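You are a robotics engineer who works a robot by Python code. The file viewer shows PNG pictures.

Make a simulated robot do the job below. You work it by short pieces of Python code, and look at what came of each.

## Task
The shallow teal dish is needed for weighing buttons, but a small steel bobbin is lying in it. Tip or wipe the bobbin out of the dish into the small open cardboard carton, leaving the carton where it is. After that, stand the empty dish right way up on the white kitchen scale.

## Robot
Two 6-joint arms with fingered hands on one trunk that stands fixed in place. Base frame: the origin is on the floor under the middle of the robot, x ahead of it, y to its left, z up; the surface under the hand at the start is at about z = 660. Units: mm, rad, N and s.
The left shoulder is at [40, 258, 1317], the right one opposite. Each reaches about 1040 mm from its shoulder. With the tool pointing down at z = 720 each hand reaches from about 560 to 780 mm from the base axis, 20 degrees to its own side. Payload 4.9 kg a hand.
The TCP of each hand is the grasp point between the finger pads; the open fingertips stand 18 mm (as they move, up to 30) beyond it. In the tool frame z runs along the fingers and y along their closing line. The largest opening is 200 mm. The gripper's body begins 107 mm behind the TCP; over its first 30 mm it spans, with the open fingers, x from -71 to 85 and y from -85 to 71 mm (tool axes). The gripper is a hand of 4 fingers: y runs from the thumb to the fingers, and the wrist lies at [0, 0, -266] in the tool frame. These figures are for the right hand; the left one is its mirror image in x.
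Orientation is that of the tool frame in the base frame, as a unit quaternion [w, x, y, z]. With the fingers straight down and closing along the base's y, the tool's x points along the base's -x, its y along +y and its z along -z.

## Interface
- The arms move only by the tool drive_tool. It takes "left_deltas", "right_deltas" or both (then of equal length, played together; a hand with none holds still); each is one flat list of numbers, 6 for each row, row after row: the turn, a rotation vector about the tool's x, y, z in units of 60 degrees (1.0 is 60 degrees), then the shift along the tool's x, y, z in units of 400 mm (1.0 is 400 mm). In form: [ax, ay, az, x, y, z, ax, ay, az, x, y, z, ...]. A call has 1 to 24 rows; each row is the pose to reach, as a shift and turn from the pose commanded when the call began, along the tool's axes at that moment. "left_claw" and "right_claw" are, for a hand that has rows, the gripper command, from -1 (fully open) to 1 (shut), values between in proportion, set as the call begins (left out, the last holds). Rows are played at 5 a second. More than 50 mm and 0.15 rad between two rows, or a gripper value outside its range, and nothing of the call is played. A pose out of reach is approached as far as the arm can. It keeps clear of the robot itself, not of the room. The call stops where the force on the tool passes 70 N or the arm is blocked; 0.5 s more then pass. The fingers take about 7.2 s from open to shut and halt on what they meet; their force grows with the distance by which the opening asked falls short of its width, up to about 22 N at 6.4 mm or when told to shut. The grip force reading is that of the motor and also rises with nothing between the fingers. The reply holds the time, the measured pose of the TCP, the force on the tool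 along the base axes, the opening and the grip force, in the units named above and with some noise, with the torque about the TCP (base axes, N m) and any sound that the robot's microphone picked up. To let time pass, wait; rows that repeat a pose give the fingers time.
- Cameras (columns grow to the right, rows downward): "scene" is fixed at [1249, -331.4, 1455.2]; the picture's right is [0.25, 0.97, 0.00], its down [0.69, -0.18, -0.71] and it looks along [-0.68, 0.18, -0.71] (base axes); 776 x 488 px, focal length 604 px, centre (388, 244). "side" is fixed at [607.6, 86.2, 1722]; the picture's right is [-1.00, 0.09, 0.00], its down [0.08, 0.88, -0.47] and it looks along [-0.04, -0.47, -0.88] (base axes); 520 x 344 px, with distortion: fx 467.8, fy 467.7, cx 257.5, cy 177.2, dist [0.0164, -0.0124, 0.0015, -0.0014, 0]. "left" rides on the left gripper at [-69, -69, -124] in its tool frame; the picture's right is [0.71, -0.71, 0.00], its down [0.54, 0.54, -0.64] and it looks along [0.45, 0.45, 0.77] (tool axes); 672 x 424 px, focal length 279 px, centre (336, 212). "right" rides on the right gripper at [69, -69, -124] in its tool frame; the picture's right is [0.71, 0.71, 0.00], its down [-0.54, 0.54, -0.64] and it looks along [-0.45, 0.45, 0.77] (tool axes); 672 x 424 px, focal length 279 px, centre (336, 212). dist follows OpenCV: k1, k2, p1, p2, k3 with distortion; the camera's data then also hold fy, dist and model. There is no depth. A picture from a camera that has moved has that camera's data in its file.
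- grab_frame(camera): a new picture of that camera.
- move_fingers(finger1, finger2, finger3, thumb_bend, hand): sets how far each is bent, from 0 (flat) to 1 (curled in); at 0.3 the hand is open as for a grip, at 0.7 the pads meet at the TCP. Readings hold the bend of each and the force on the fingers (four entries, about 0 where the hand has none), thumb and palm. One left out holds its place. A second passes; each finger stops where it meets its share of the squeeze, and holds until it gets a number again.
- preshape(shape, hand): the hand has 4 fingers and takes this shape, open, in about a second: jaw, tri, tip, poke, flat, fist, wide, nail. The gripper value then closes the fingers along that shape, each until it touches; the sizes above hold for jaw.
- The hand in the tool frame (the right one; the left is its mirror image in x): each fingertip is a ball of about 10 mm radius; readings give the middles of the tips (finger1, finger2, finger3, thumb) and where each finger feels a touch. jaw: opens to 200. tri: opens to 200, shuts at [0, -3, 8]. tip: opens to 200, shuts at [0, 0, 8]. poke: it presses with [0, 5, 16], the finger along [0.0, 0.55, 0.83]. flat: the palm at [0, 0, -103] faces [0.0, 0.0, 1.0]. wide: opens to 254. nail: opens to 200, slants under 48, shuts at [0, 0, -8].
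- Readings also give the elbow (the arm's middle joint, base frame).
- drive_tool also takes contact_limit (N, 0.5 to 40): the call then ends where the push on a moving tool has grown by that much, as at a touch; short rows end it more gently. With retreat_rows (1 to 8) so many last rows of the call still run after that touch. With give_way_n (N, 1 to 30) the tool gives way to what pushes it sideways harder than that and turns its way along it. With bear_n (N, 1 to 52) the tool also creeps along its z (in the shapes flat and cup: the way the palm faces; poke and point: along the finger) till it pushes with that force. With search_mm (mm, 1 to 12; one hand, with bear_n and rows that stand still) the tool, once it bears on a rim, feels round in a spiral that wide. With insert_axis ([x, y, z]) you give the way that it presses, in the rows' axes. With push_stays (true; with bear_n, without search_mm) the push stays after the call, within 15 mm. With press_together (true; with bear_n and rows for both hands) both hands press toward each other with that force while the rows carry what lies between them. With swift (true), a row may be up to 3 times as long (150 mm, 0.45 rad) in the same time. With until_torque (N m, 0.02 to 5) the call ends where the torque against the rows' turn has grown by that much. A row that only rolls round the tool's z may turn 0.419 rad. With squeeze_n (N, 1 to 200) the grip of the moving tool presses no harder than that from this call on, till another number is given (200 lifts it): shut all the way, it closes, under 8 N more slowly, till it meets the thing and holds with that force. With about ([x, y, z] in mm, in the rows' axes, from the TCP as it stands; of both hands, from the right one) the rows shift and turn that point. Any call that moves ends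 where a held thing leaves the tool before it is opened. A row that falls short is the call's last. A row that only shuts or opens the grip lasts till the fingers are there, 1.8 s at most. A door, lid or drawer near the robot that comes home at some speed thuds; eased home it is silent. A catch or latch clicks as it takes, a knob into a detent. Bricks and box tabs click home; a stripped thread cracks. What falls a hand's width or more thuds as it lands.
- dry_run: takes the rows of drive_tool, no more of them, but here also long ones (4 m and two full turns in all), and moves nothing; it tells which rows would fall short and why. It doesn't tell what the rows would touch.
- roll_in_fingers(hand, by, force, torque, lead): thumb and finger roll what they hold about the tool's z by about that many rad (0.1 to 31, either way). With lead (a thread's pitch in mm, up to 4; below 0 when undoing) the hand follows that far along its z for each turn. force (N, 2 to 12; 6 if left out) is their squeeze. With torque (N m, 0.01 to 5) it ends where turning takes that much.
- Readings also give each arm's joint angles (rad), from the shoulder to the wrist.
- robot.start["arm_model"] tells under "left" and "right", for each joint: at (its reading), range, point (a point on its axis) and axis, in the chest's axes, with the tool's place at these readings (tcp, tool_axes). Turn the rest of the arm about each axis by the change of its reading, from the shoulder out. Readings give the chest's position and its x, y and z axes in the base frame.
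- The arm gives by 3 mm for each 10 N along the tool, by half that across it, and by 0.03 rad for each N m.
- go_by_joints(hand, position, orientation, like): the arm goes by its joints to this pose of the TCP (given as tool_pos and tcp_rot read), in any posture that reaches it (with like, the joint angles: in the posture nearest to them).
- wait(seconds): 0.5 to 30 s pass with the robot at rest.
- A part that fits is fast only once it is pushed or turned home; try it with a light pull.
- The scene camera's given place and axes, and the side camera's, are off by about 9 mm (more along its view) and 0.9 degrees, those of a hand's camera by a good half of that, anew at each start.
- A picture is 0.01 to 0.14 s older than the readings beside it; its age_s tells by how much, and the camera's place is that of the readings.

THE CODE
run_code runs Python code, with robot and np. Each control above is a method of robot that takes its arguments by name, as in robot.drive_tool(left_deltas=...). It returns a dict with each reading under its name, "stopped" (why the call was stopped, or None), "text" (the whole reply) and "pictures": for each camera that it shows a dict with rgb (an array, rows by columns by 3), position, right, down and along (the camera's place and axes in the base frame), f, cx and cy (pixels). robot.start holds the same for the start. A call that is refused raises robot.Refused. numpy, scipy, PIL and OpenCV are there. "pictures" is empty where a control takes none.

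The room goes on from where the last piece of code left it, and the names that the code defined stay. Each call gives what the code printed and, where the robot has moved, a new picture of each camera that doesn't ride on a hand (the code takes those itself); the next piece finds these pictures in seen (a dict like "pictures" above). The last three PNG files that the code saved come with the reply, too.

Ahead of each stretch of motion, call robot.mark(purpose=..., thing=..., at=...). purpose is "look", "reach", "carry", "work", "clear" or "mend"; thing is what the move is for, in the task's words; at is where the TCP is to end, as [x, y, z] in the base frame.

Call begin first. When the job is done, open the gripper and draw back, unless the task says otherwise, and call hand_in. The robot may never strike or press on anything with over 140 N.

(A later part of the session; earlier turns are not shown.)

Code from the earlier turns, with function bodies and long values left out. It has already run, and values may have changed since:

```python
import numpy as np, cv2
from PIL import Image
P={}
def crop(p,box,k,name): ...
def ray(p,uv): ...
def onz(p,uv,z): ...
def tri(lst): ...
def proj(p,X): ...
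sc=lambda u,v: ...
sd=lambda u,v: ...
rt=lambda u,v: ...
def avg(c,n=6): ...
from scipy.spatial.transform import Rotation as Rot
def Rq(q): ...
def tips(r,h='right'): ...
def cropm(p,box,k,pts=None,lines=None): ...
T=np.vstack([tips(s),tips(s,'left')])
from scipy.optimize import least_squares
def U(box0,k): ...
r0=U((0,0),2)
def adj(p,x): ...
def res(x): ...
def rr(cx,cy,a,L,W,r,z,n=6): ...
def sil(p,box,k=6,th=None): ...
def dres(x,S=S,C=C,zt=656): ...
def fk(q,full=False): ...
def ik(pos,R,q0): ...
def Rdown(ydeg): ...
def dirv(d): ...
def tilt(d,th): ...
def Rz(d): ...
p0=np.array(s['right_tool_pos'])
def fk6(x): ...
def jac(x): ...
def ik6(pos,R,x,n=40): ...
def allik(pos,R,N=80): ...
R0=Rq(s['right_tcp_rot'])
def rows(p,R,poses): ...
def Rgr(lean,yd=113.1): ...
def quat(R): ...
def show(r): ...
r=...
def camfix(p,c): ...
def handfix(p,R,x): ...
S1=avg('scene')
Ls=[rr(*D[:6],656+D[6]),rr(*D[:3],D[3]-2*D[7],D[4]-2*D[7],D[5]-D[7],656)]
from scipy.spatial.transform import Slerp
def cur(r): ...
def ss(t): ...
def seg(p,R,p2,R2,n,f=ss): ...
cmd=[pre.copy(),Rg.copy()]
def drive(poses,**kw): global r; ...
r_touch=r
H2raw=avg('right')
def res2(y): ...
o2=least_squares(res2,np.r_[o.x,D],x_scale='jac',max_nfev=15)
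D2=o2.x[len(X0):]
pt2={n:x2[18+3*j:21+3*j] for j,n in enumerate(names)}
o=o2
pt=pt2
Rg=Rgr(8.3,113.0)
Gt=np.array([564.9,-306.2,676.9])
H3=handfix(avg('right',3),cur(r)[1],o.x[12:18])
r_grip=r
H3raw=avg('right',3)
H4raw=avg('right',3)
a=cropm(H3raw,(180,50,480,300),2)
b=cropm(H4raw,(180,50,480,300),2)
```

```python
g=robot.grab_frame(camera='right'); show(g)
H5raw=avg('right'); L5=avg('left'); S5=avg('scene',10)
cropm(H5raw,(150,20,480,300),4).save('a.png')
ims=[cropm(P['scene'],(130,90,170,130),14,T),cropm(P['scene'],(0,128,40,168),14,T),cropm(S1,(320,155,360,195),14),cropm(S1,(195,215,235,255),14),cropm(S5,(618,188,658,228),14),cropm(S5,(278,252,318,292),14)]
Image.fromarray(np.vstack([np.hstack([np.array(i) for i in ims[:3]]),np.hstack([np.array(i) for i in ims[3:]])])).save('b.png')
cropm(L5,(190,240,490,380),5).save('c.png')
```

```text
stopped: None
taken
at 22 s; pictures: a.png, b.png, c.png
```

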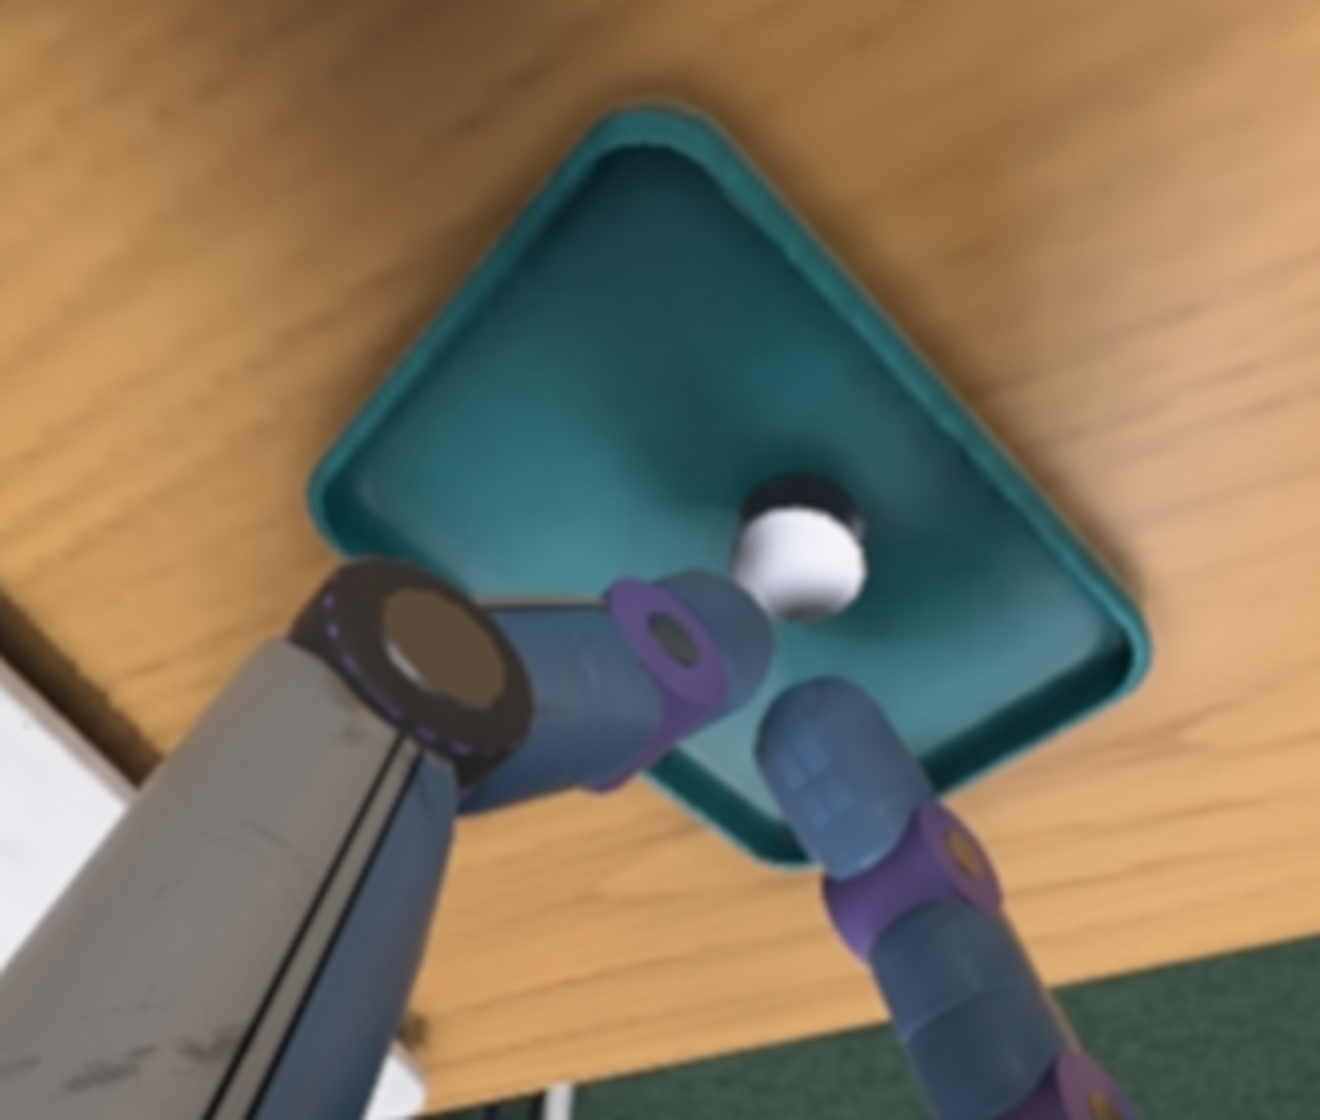

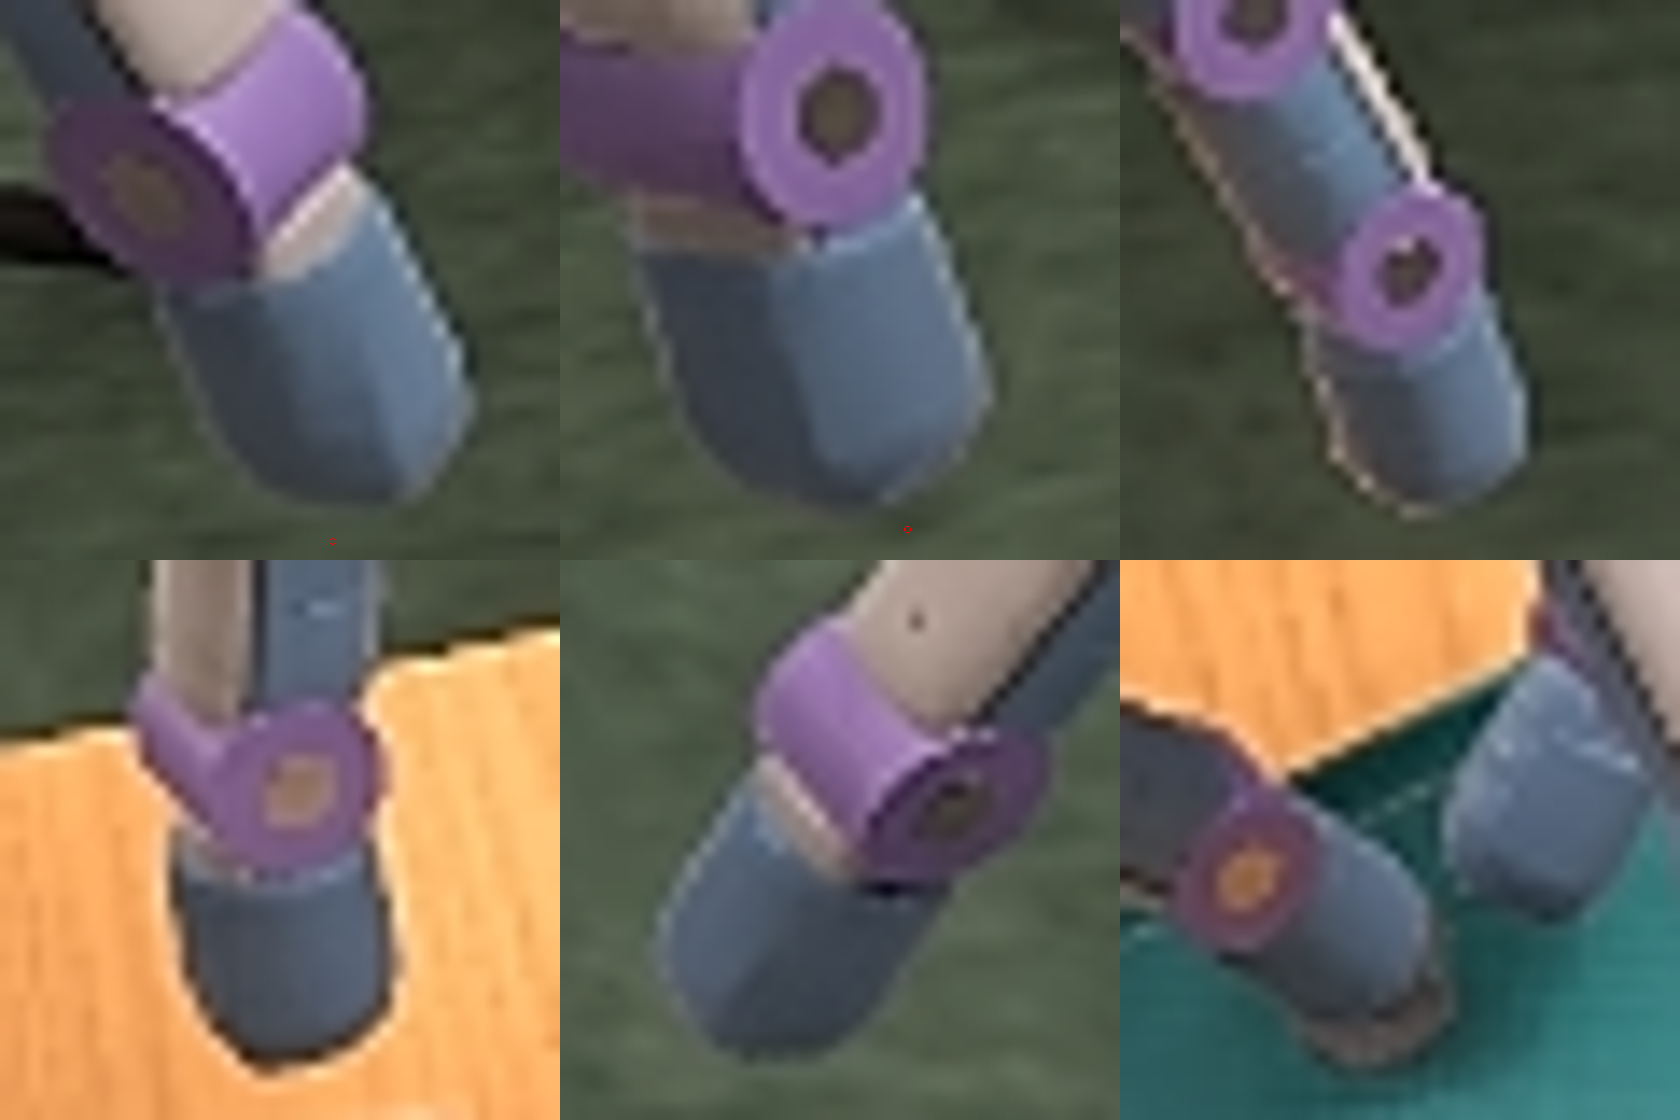

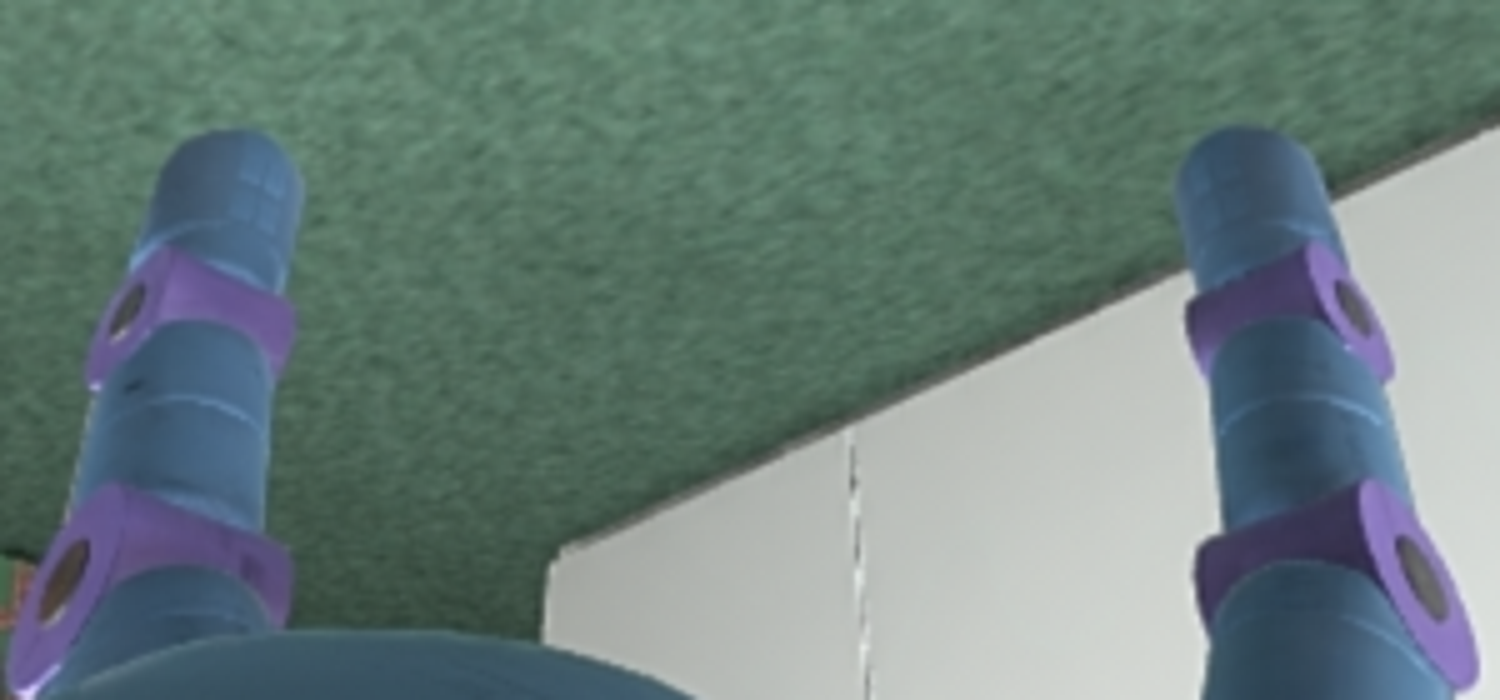

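```python
def toolpose(p):
    A=np.c_[p['right'],p['down'],p['along']]; A0=np.c_[P['right']['right'],P['right']['down'],P['right']['along']]
    R=Rot.from_matrix(A@A0.T@R0).as_matrix(); return np.array(p['position'])-R@R0.T@(np.array(P['right']['position'])-p0),R
def hcam(n=4):
    p=avg('right',n); return handfix(p,toolpose(p)[1],o.x[12:18])
def edgepts(p,k=4):
    big=cv2.resize(p['rgb'].astype(np.float32),None,fx=k,fy=k,interpolation=cv2.INTER_CUBIC)
    R_,G_,B_=big[...,0],big[...,1],big[...,2]
    teal=((R_<.8*G_)&(B_<1.13*G_)&(B_>.92*G_)).astype(np.uint8)
    n,lab,st,_=cv2.connectedComponentsWithStats(cv2.morphologyEx(teal,cv2.MORPH_OPEN,np.ones((9,9)))); teal=(lab==1+np.argmax(st[1:,4])).astype(np.uint8)
    wood=((R_>1.15*G_)&(G_>1.15*B_)).astype(np.uint8)
    m=(R_<G_).astype(np.uint8); e=m-cv2.erode(m,np.ones((3,3)))
    ok=e&cv2.dilate(teal,np.ones((17,17)))&cv2.dilate(wood,np.ones((17,17)))
    v,u=np.nonzero(ok); return (np.c_[u,v][::8]+.5)/k-.5
zt=pt['cCb'][2]
def fitdish(p,x0,z=zt):
    E=edgepts(p)
    f=least_squares(lambda x:dres(np.r_[x,D2[3:]],{'h':E},{'h':p},z),x0,x_scale=[1,1,.01],loss='cauchy',f_scale=1.5)
    return f.x,np.median(np.abs(f.fun)),len(E)
for nm,pp,b in [('before',H2raw,r0(701,380)),('gripped',H3raw,U((180,50),4)(713,586)),('now',H5raw,U((150,20),4)(800,563))]:
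    pc=handfix(pp,toolpose(pp)[1],o.x[12:18]); x,e,n=fitdish(pc,D2[:3]); bb=onz(pc,b,674.4)
    print(nm,x[:2].round(1),np.degrees(x[2]).round(1),round(e,2),n,'bobbin rel',(bb[:2]-x[:2]).round(1),toolpose(pp)[0].round(1))
Dn=x
pT,RT=cur(r_touch)
def ontool(p,uv,xv,pT,RT):
    o_,d=ray(p,uv); o_=RT.T@(o_-pT); d=RT.T@d; return o_+d*(xv-o_[0])/d[0]
Sc=camfix(P['scene'],'scene'); b6=U((210,200),6)
print('thumb knuckle',ontool(Sc,b6(192,490),-14,pT,RT),'dip',ontool(Sc,b6(260,594),-12,pT,RT))
print('f2 knuckle',ontool(Sc,b6(797,190),-13,pT,RT),'dip',ontool(Sc,b6(818,304),-12,pT,RT))
pT,RT=cur(r_grip)
print('thumb knuckle',ontool(Sc,b6(226,507),-14,pT,RT),'dip',ontool(Sc,b6(317,577),-12,pT,RT))
```

```text
before [ 566.8 -305.4] 112.7 0.3 402 bobbin rel [-10.4  -5.2] [ 562.9 -306.9  681.3]
gripped [ 565.1 -299.7] 112.3 0.51 356 bobbin rel [-10.7  -4.6] [ 563.9 -306.   680.3]
now [ 568.3 -308.8] 111.7 0.2 322 bobbin rel [-12.7  -4.2] [ 562.9 -303.2  702.3]
thumb knuckle [-14.         -94.68608009 -62.16642378] dip [-12.         -85.80696205 -18.96484775]
f2 knuckle [-13.          91.32016339 -58.83211529] dip [-12.          91.81311437 -17.54725735]
thumb knuckle [-14.         -89.60563803 -57.90600368] dip [-12.         -71.12277786 -19.42599466]
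at 22 s; pictures: none, as the robot has not moved
```

```python
ang=np.degrees(Dn[2]); dc=np.array([Dn[0]+.3,Dn[1],0])
Rg=Rdown(ang); Gt=dc+18*dirv(ang+90)+16*dirv(ang)+[0,0,675.3]
robot.mark(purpose="mend",thing="teal dish, gripped anew",at=[float(v) for v in Gt.round()])
bend=lambda rad:float(.3+(110-rad)/250)
r=robot.move_fingers(finger1=bend(45),finger2=bend(61.5),finger3=bend(81),thumb_bend=bend(93.5),hand='right'); show(r); print(tips(r).round(1))
ft=np.array(r['right_fingertips'])
if abs(ft[3,1]+93.5)<5 and abs(ft[1,1]-61.5)<5 and abs(ft[0,0]-45)<8:
    pa,Ra=cmd
    poses=[]
    for t in np.arange(1,10)/9:
        p=pa+(Gt-pa)*ss(t/.6); p[2]=pa[2]+(Gt[2]-pa[2])*ss((t-.15)/.85)
        poses.append((p,Slerp([0,1],Rot.from_matrix([Ra,Rg]))(ss(t/.6)).as_matrix()))
    drive(poses,squeeze_n=7); show(r); print(tips(r).round(1))
Ln=[rr(*Dn,*D2[3:6],zt+D2[6])]
cropm(hcam(),(0,0,672,424),2,tips(r),Ln).save('a.png')
cropm(camfix(avg('scene',3),'scene'),(110,200,400,360),5,np.vstack([tips(r)]+[pt[k] for k in ['cA','cB','cC','cD']]),Ln).save('b.png')
```

```text
stopped: None
time: 22.9
right_tool_pos: [562.6, -303.6, 701.3]
right_tcp_rot: [0.067, -0.196, 0.978, 0.007]
right_wrist_force: [-0.8, -0.1, 0.1]
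right_mean force: [0.02, -0.1, -0.24]
right_torque: [0.0, 0.01, -0.04]
right_opening: 104.2
right_finger_force: 0.1
right_shape: fingers
right_bend: [0.25, 0.66, 0.21, 0.64]
right_finger forces: [0.0, 0.1, 0.1, 0.1, 0.0, 0.1]
right_fingertips: [[113.7, -0.4, 9.3], [-0.1, 18.0, 8.5], [-124.0, -0.3, 1.1], [0.0, -34.2, 12.8]]
right_joint angles: [0.155, 0.133, 0.0, 1.517, 0.771, -1.874, -1.374]
right_elbow: [127.4, -308.0, 955.8]
[[ 460.  -347.1  676.9]
 [ 556.9 -286.6  692.7]
 [ 676.2 -256.4  716.8]
 [ 577.4 -334.7  689. ]]
at 23 s; pictures: scene, side, a.png, b.png
```

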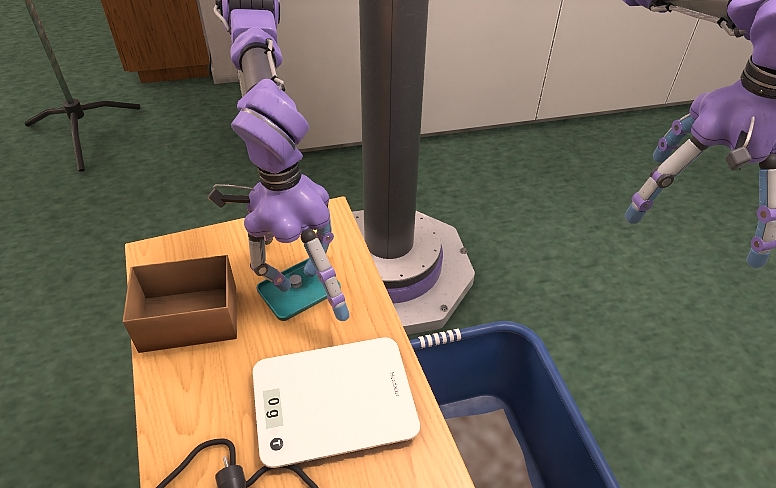

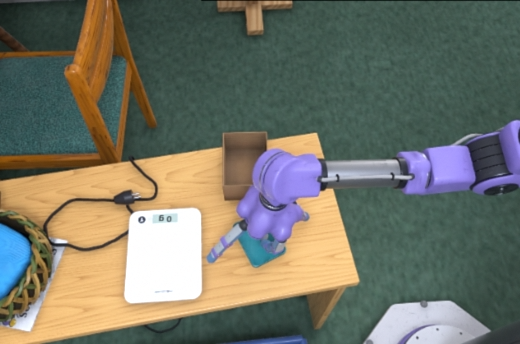

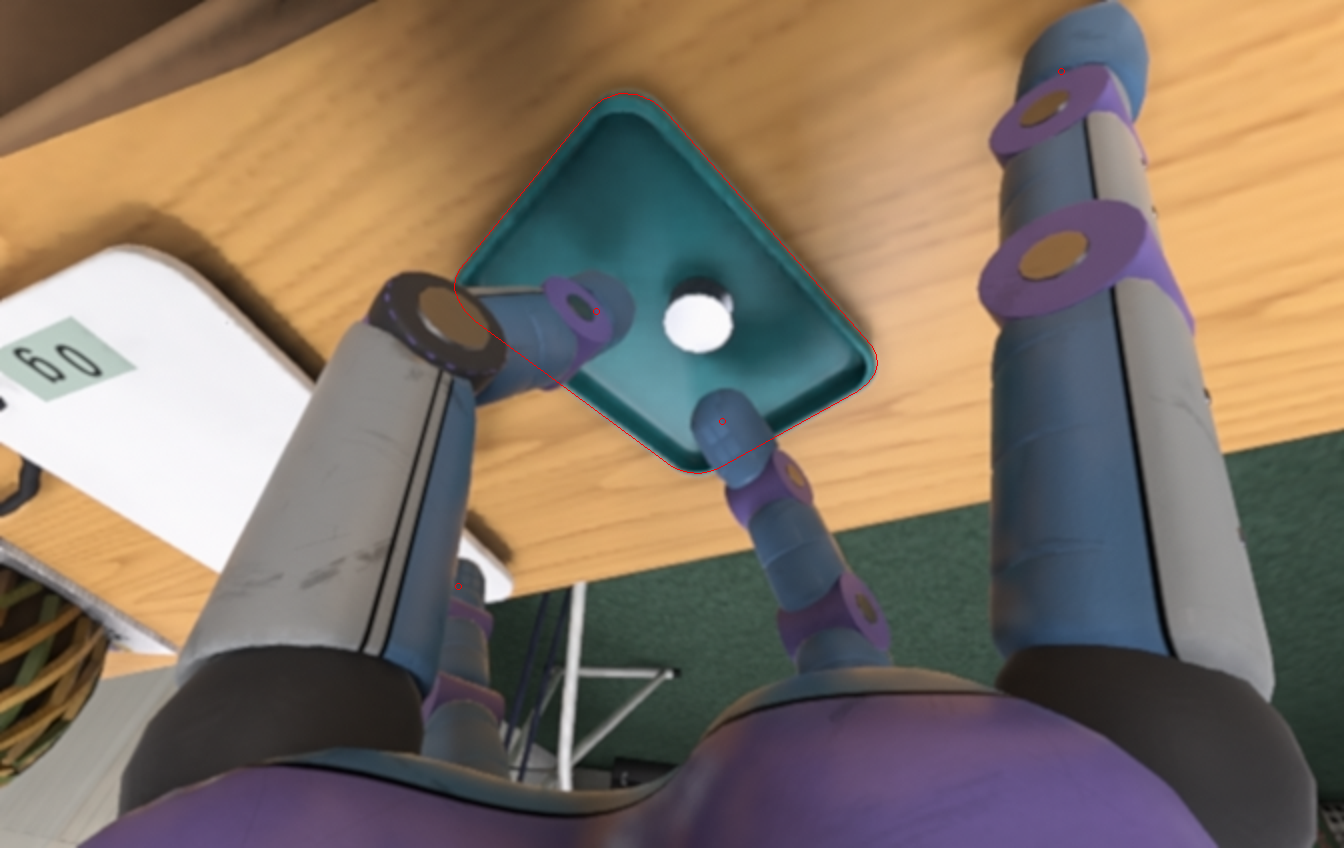

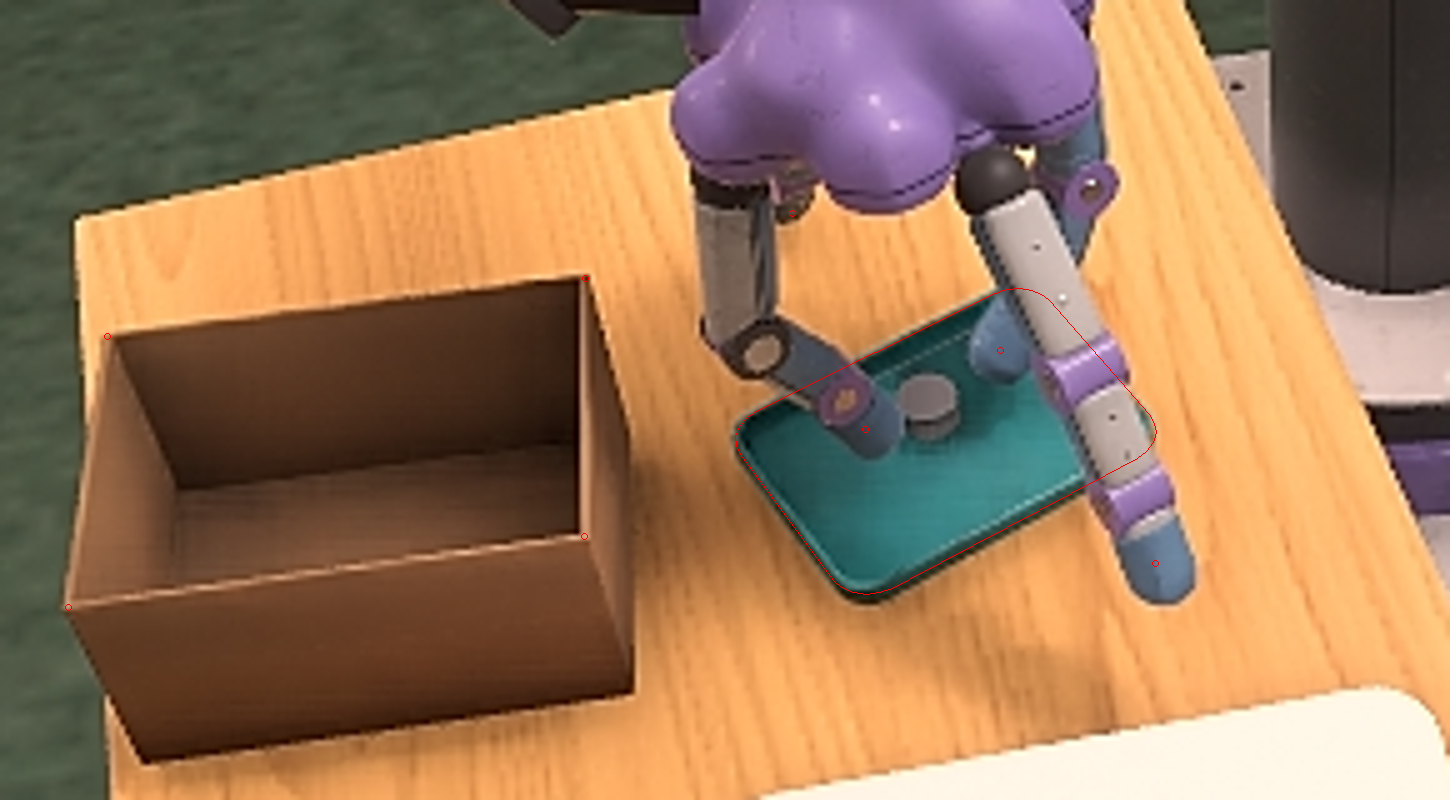

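```python
drive(seg(*cmd,np.r_[Gt[:2],700.5],Rg,10)); show(r); print(tips(r).round(1))
```

```text
stopped: None
time: 25.4
right_tool_pos: [545.9, -301.6, 700.5]
right_tcp_rot: [0.0, -0.19, 0.982, -0.001]
right_wrist_force: [-0.9, -0.4, -0.2]
right_torque: [-0.05, -0.04, 0.03]
right_opening: 113.3
right_finger_force: 0.1
right_shape: fingers
right_bend: [0.4, 0.59, 0.34, 0.37]
right_finger forces: [0.0, 0.0, 0.1, 0.1, 0.0, 0.0]
right_fingertips: [[81.3, 0.2, 17.5], [0.0, 38.6, 7.2], [-100.6, -0.6, 8.9], [0.2, -99.3, 8.1]]
right_joint angles: [0.202, 0.094, 0.0, 1.466, 0.782, -2.054, -1.271]
right_elbow: [150.1, -293.5, 961.7]
right joints allow a turn about the tool's z of: [4.189, -1.745]
[[ 470.4 -331.8  683. ]
 [ 531.5 -265.8  693.2]
 [ 639.5 -264.7  691.6]
 [ 582.8 -393.8  692.6]]
at 25 s; pictures: scene, side
```

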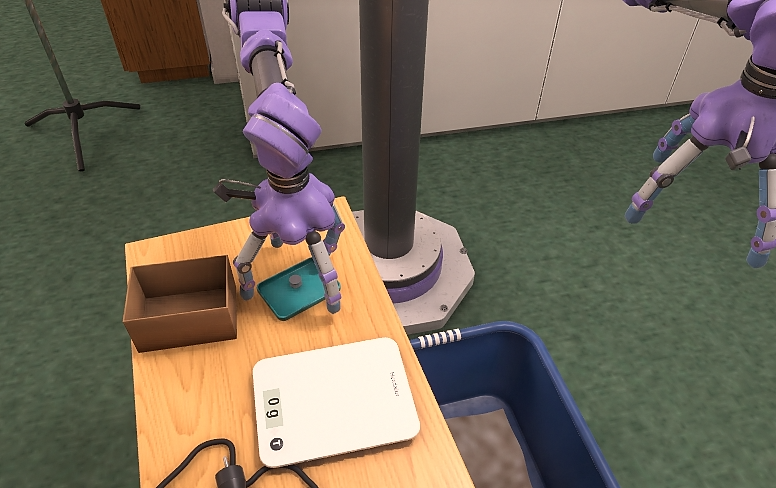

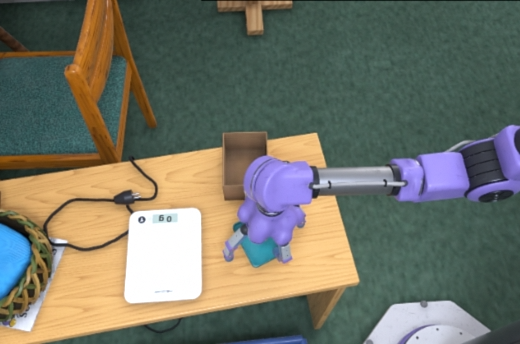

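```python
r=robot.wait(seconds=1.5); show(r); print(tips(r).round(1))
```

```text
stopped: None
time: 26.9
right_tool_pos: [545.9, -301.5, 700.4]
right_tcp_rot: [0.0, -0.19, 0.982, -0.001]
right_wrist_force: [0.3, -0.3, -0.9]
right_mean force: [0.01, -0.06, -0.02]
right_torque: [0.01, -0.01, 0.02]
right_opening: 108.8
right_finger_force: 0.1
right_shape: fingers
right_bend: [0.43, 0.49, 0.39, 0.37]
right_finger forces: [0.0, 0.0, 0.0, 0.1, 0.1, 0.1]
right_fingertips: [[74.2, 0.0, 18.2], [0.5, 61.3, 8.2], [-87.4, -0.3, 9.1], [0.2, -99.3, 8.1]]
right_joint angles: [0.202, 0.094, 0.0, 1.466, 0.782, -2.054, -1.271]
right_elbow: [150.1, -293.5, 961.7]
[[ 477.1 -329.2  682.2]
 [ 522.6 -244.8  692.1]
 [ 627.1 -269.2  691.3]
 [ 582.8 -393.7  692.5]]
at 27 s; pictures: scene, side
```

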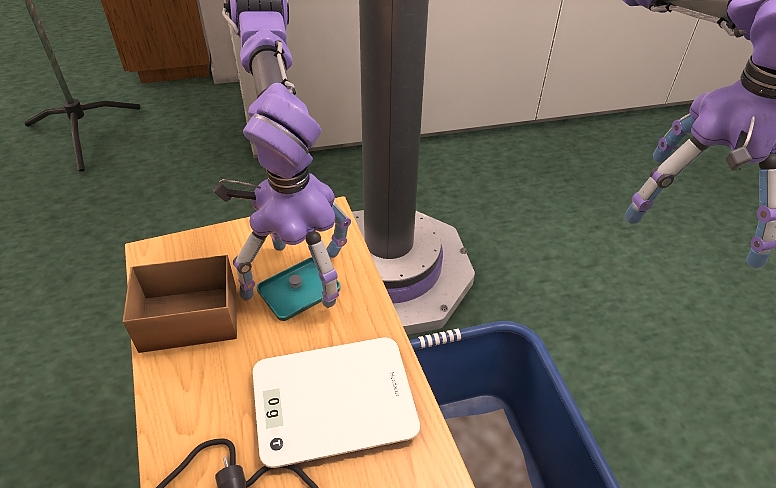

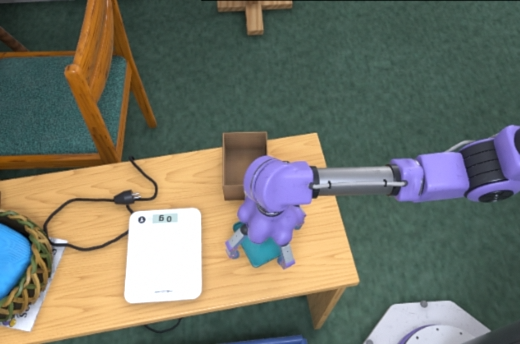

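```python
for i in range(6):
    f0=np.array(r['right_fingertips']); r=robot.wait(seconds=1.0); f1=np.array(r['right_fingertips'])
    print(r['time'],r['right_bend'],r['right_fingertips'],r['right_opening'])
    if np.abs(f1-f0).max()<1.5 or abs(f1[0,0]-45)<3: break
```

```text
27.9 [0.44, 0.49, 0.41, 0.37] [[72.2, 0.2, 18.9], [0.6, 62.2, 8.8], [-82.5, -0.3, 7.7], [0.2, -99.3, 8.1]] 108.0
28.9 [0.44, 0.49, 0.41, 0.37] [[72.2, 0.2, 18.9], [0.6, 62.2, 8.8], [-82.5, -0.3, 7.7], [0.2, -99.3, 8.1]] 107.7
at 29 s; pictures: scene, side
```

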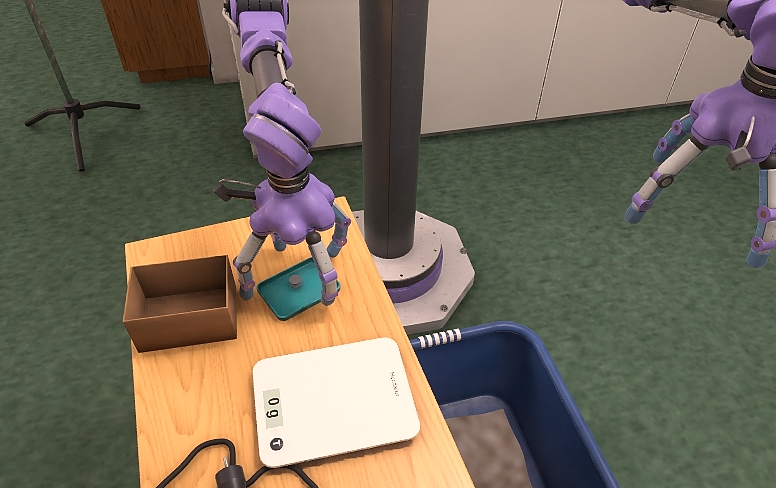

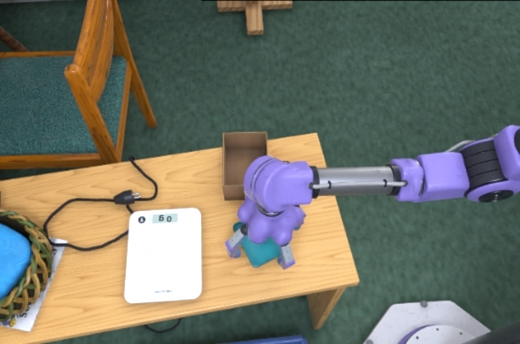

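```python
cropm(hcam(),(0,0,672,424),2,tips(r),Ln).save('a.png')
cropm(camfix(avg('scene',3),'scene'),(210,170,400,340),6,tips(r)).save('b.png')
cropm(camfix(avg('side',3),'side'),(200,150,340,280),7,tips(r)).save('c.png')
print(r['text'])
```

```text
time: 28.9
left_tool_pos: [737.8, 257.8, 893.6]
left_tcp_rot: [0.001, -0.001, 1.0, 0.0]
left_wrist_force: [-0.3, 0.4, -0.5]
left_mean force: [-0.11, -0.05, 0.08]
left_torque: [0.01, 0.01, 0.04]
left_opening: 200.3
left_finger_force: 0.1
left_shape: jaw
left_bend: [0.3, 0.3, 0.3, 0.3]
left_finger forces: [0.0, 0.1, 0.1, 0.0, 0.0, 0.0]
left_fingertips: [[-109.8, 0.2, 7.6], [-0.3, 109.9, 8.0], [109.1, -0.2, 7.5], [-0.3, -109.7, 8.3]]
left_joint angles: [0.848, 0.0, 0.0, 0.967, 2.313, 2.285, -2.4]
left_elbow: [342.2, 259.0, 1094.2]
right_tool_pos: [545.9, -301.5, 700.4]
right_tcp_rot: [0.0, -0.19, 0.982, -0.001]
right_wrist_force: [0.1, -0.9, -0.9]
right_mean force: [-0.15, 0.12, -0.06]
right_torque: [-0.01, -0.02, 0.05]
right_opening: 107.7
right_finger_force: 0.0
right_shape: fingers
right_bend: [0.44, 0.49, 0.41, 0.37]
right_finger forces: [0.0, 0.1, 0.1, 0.0, 0.1, 0.0]
right_fingertips: [[72.2, 0.2, 18.9], [0.6, 62.2, 8.8], [-82.5, -0.3, 7.7], [0.2, -99.3, 8.1]]
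right_joint angles: [0.202, 0.094, 0.0, 1.466, 0.782, -2.054, -1.271]
right_elbow: [150.1, -293.5, 961.7]
chest position: [1.5, 0.0, 1316.9]
chest axes: [[1.0, 0.0, 0.0], [0.0, 1.0, 0.0], [0.0, 0.0, 1.0]]
at 29 s; pictures: a.png, b.png, c.png
```

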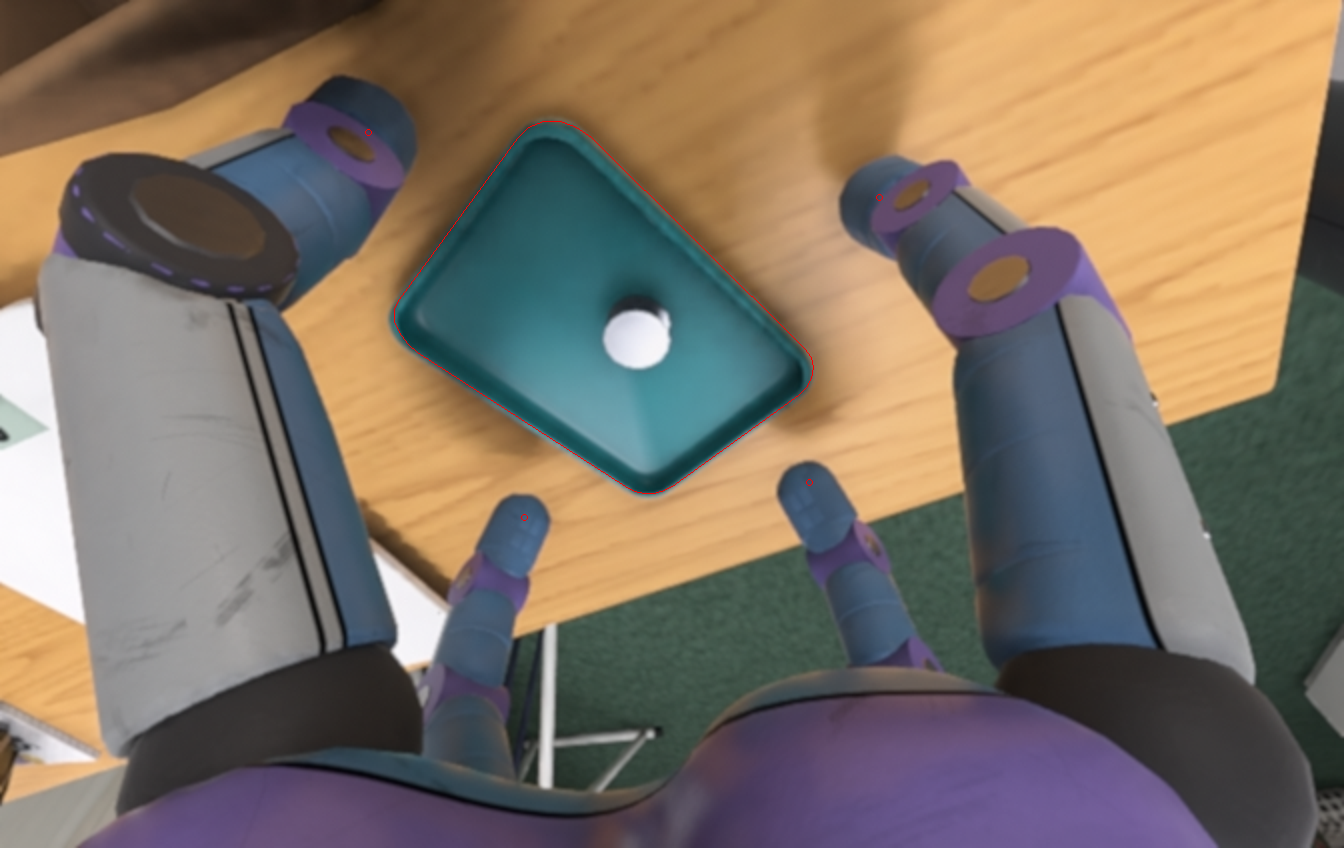

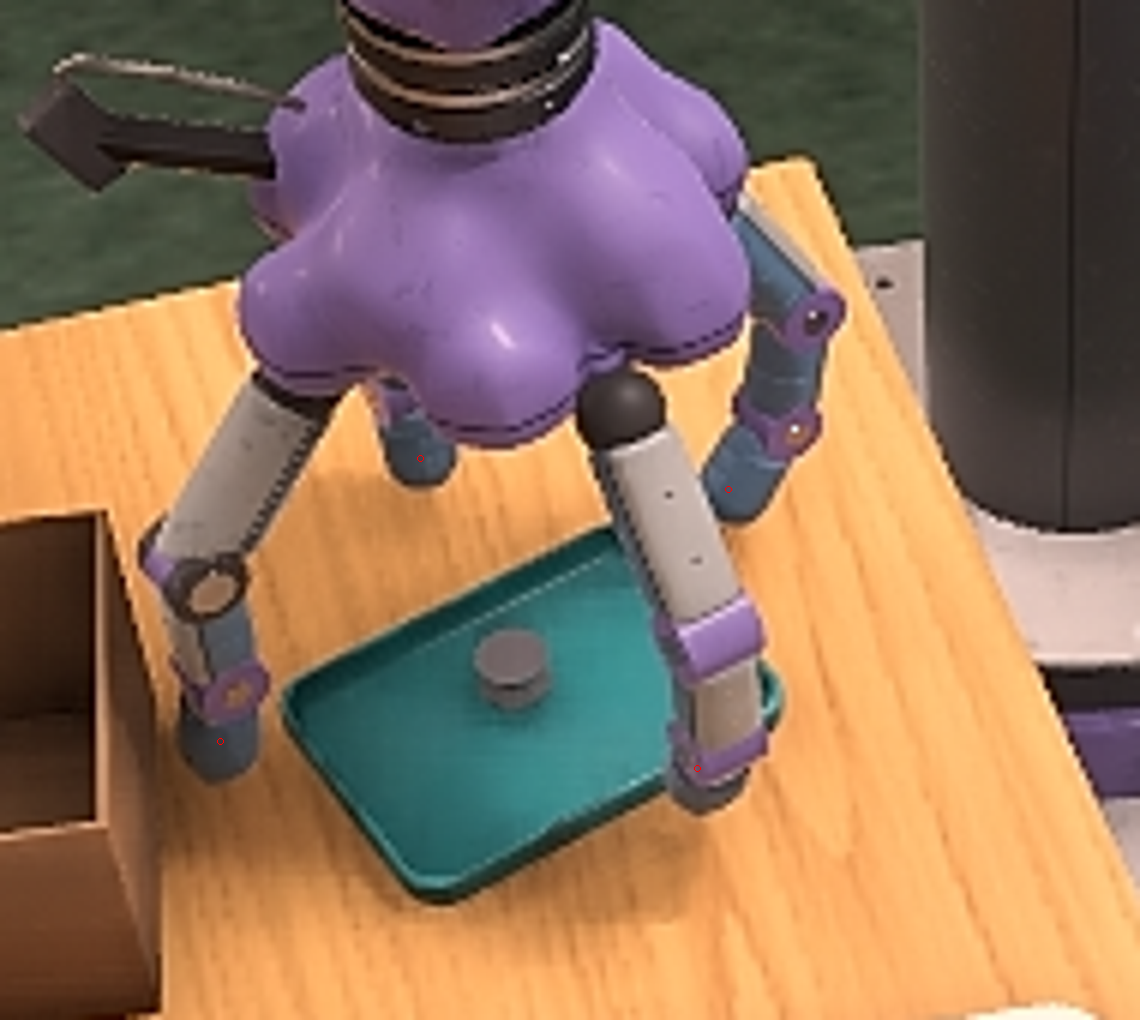

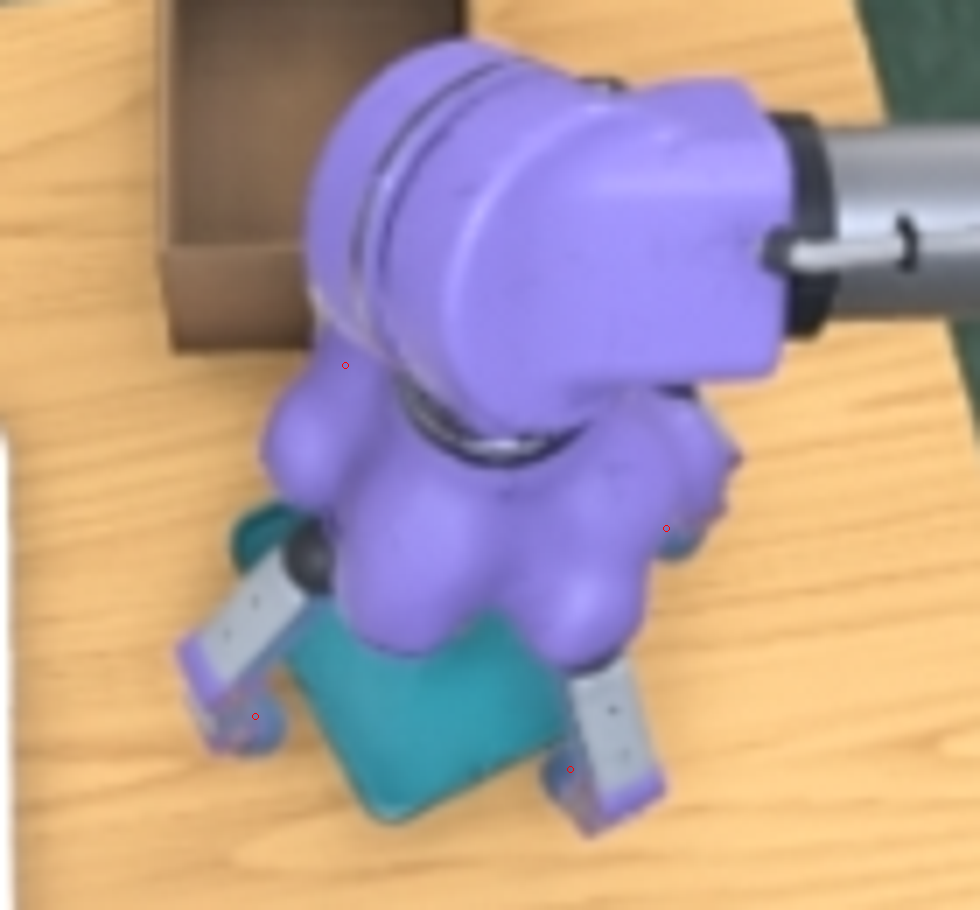

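```python
r=robot.move_fingers(finger1=0.555,thumb_bend=0.385,hand='right'); print(r['time'],r['right_bend'],r['right_fingertips'],r['right_opening'])
for i in range(4):
    f0=np.array(r['right_fingertips'])
    if abs(f0[0,0]-46)<4 and f0[0,2]<10: break
    r=robot.wait(seconds=0.8); f1=np.array(r['right_fingertips'])
    print(r['time'],r['right_bend'],r['right_fingertips'],r['right_opening'])
    if np.abs(f1-f0).max()<1: break
```

```text
29.8 [0.44, 0.49, 0.41, 0.39] [[70.7, -0.2, 17.2], [0.6, 62.2, 8.8], [-82.5, -0.3, 7.7], [-0.1, -92.6, 8.3]] 101.6
30.6 [0.47, 0.49, 0.41, 0.39] [[63.9, 0.4, 15.6], [0.6, 62.2, 8.8], [-82.5, -0.3, 7.7], [-0.1, -92.6, 8.3]] 97.6
31.4 [0.51, 0.49, 0.41, 0.39] [[56.7, -0.2, 13.1], [0.6, 62.2, 8.8], [-82.5, -0.3, 7.7], [-0.1, -92.6, 8.3]] 93.1
32.2 [0.53, 0.49, 0.41, 0.39] [[51.2, -0.3, 10.2], [0.6, 62.2, 8.8], [-82.5, -0.3, 7.7], [-0.1, -92.6, 8.3]] 90.3
33.0 [0.55, 0.49, 0.41, 0.39] [[46.0, 0.0, 8.7], [0.6, 62.2, 8.8], [-82.5, -0.3, 7.7], [-0.1, -92.6, 8.3]] 88.8
at 33 s; pictures: scene, side
```

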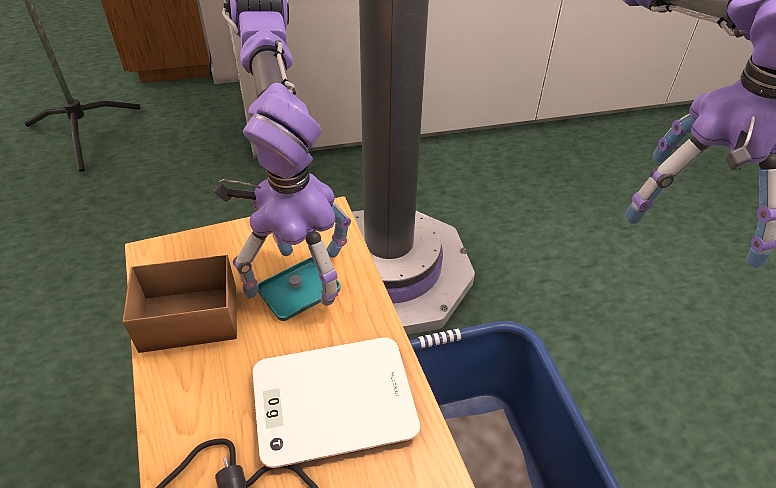

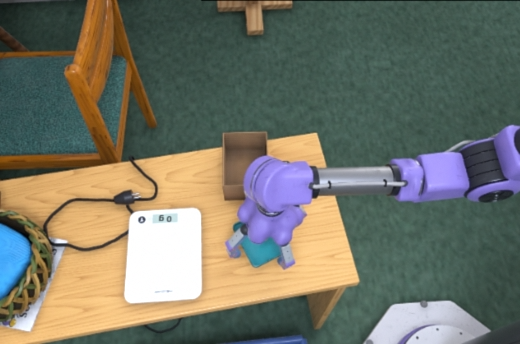

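```python
drive(seg(*cmd,Gt,Rg,6,lambda t:1-(1-t)**1.5),contact_limit=9,squeeze_n=7); show(r); print(tips(r).round(1))
cropm(hcam(),(100,20,520,320),3,tips(r),Ln).save('a.png')
cropm(camfix(avg('scene',3),'scene'),(110,200,400,360),5,np.vstack([tips(r)]+[pt[k] for k in ['cA','cB','cC','cD']]),Ln).save('b.png')
```

```text
stopped: stopped in row 6 (right hand): the force on the tool changed by as much as was asked; the commanded pose now lies on the row's line, as far along as the tool got
time: 35.1
right_tool_pos: [547.3, -301.0, 678.8]
right_tcp_rot: [-0.001, -0.19, 0.982, 0.002]
right_wrist_force: [0.0, -0.7, 0.7]
right_torque: [0.03, 0.02, 0.03]
right_opening: 89.4
right_finger_force: 0.2
right_shape: fingers
right_bend: [0.55, 0.49, 0.41, 0.39]
right_finger forces: [0.2, 0.7, 0.0, 0.1, 0.0, 0.1]
right_fingertips: [[46.0, 0.0, 8.7], [0.6, 62.2, 8.8], [-81.1, 0.0, 7.6], [-0.5, -93.2, 7.8]]
right_touch: [-, [-1.2, 61.8, 20.4], -, -]
right_joint angles: [0.206, 0.093, 0.0, 1.408, 0.744, -1.976, -1.318]
right_elbow: [147.8, -293.1, 961.4]
right joints allow a turn about the tool's z of: [4.189, -1.571]
stopped in row 6 (right hand): the force on the tool changed by as much as was asked; the commanded pose now lies on the row's line, as far along as the tool got
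[[ 504.6 -318.1  670.2]
 [ 523.5 -243.5  670.3]
 [ 622.5 -270.7  671.1]
 [ 582.5 -387.3  670.6]]
at 35 s; pictures: scene, side, a.png, b.png
```

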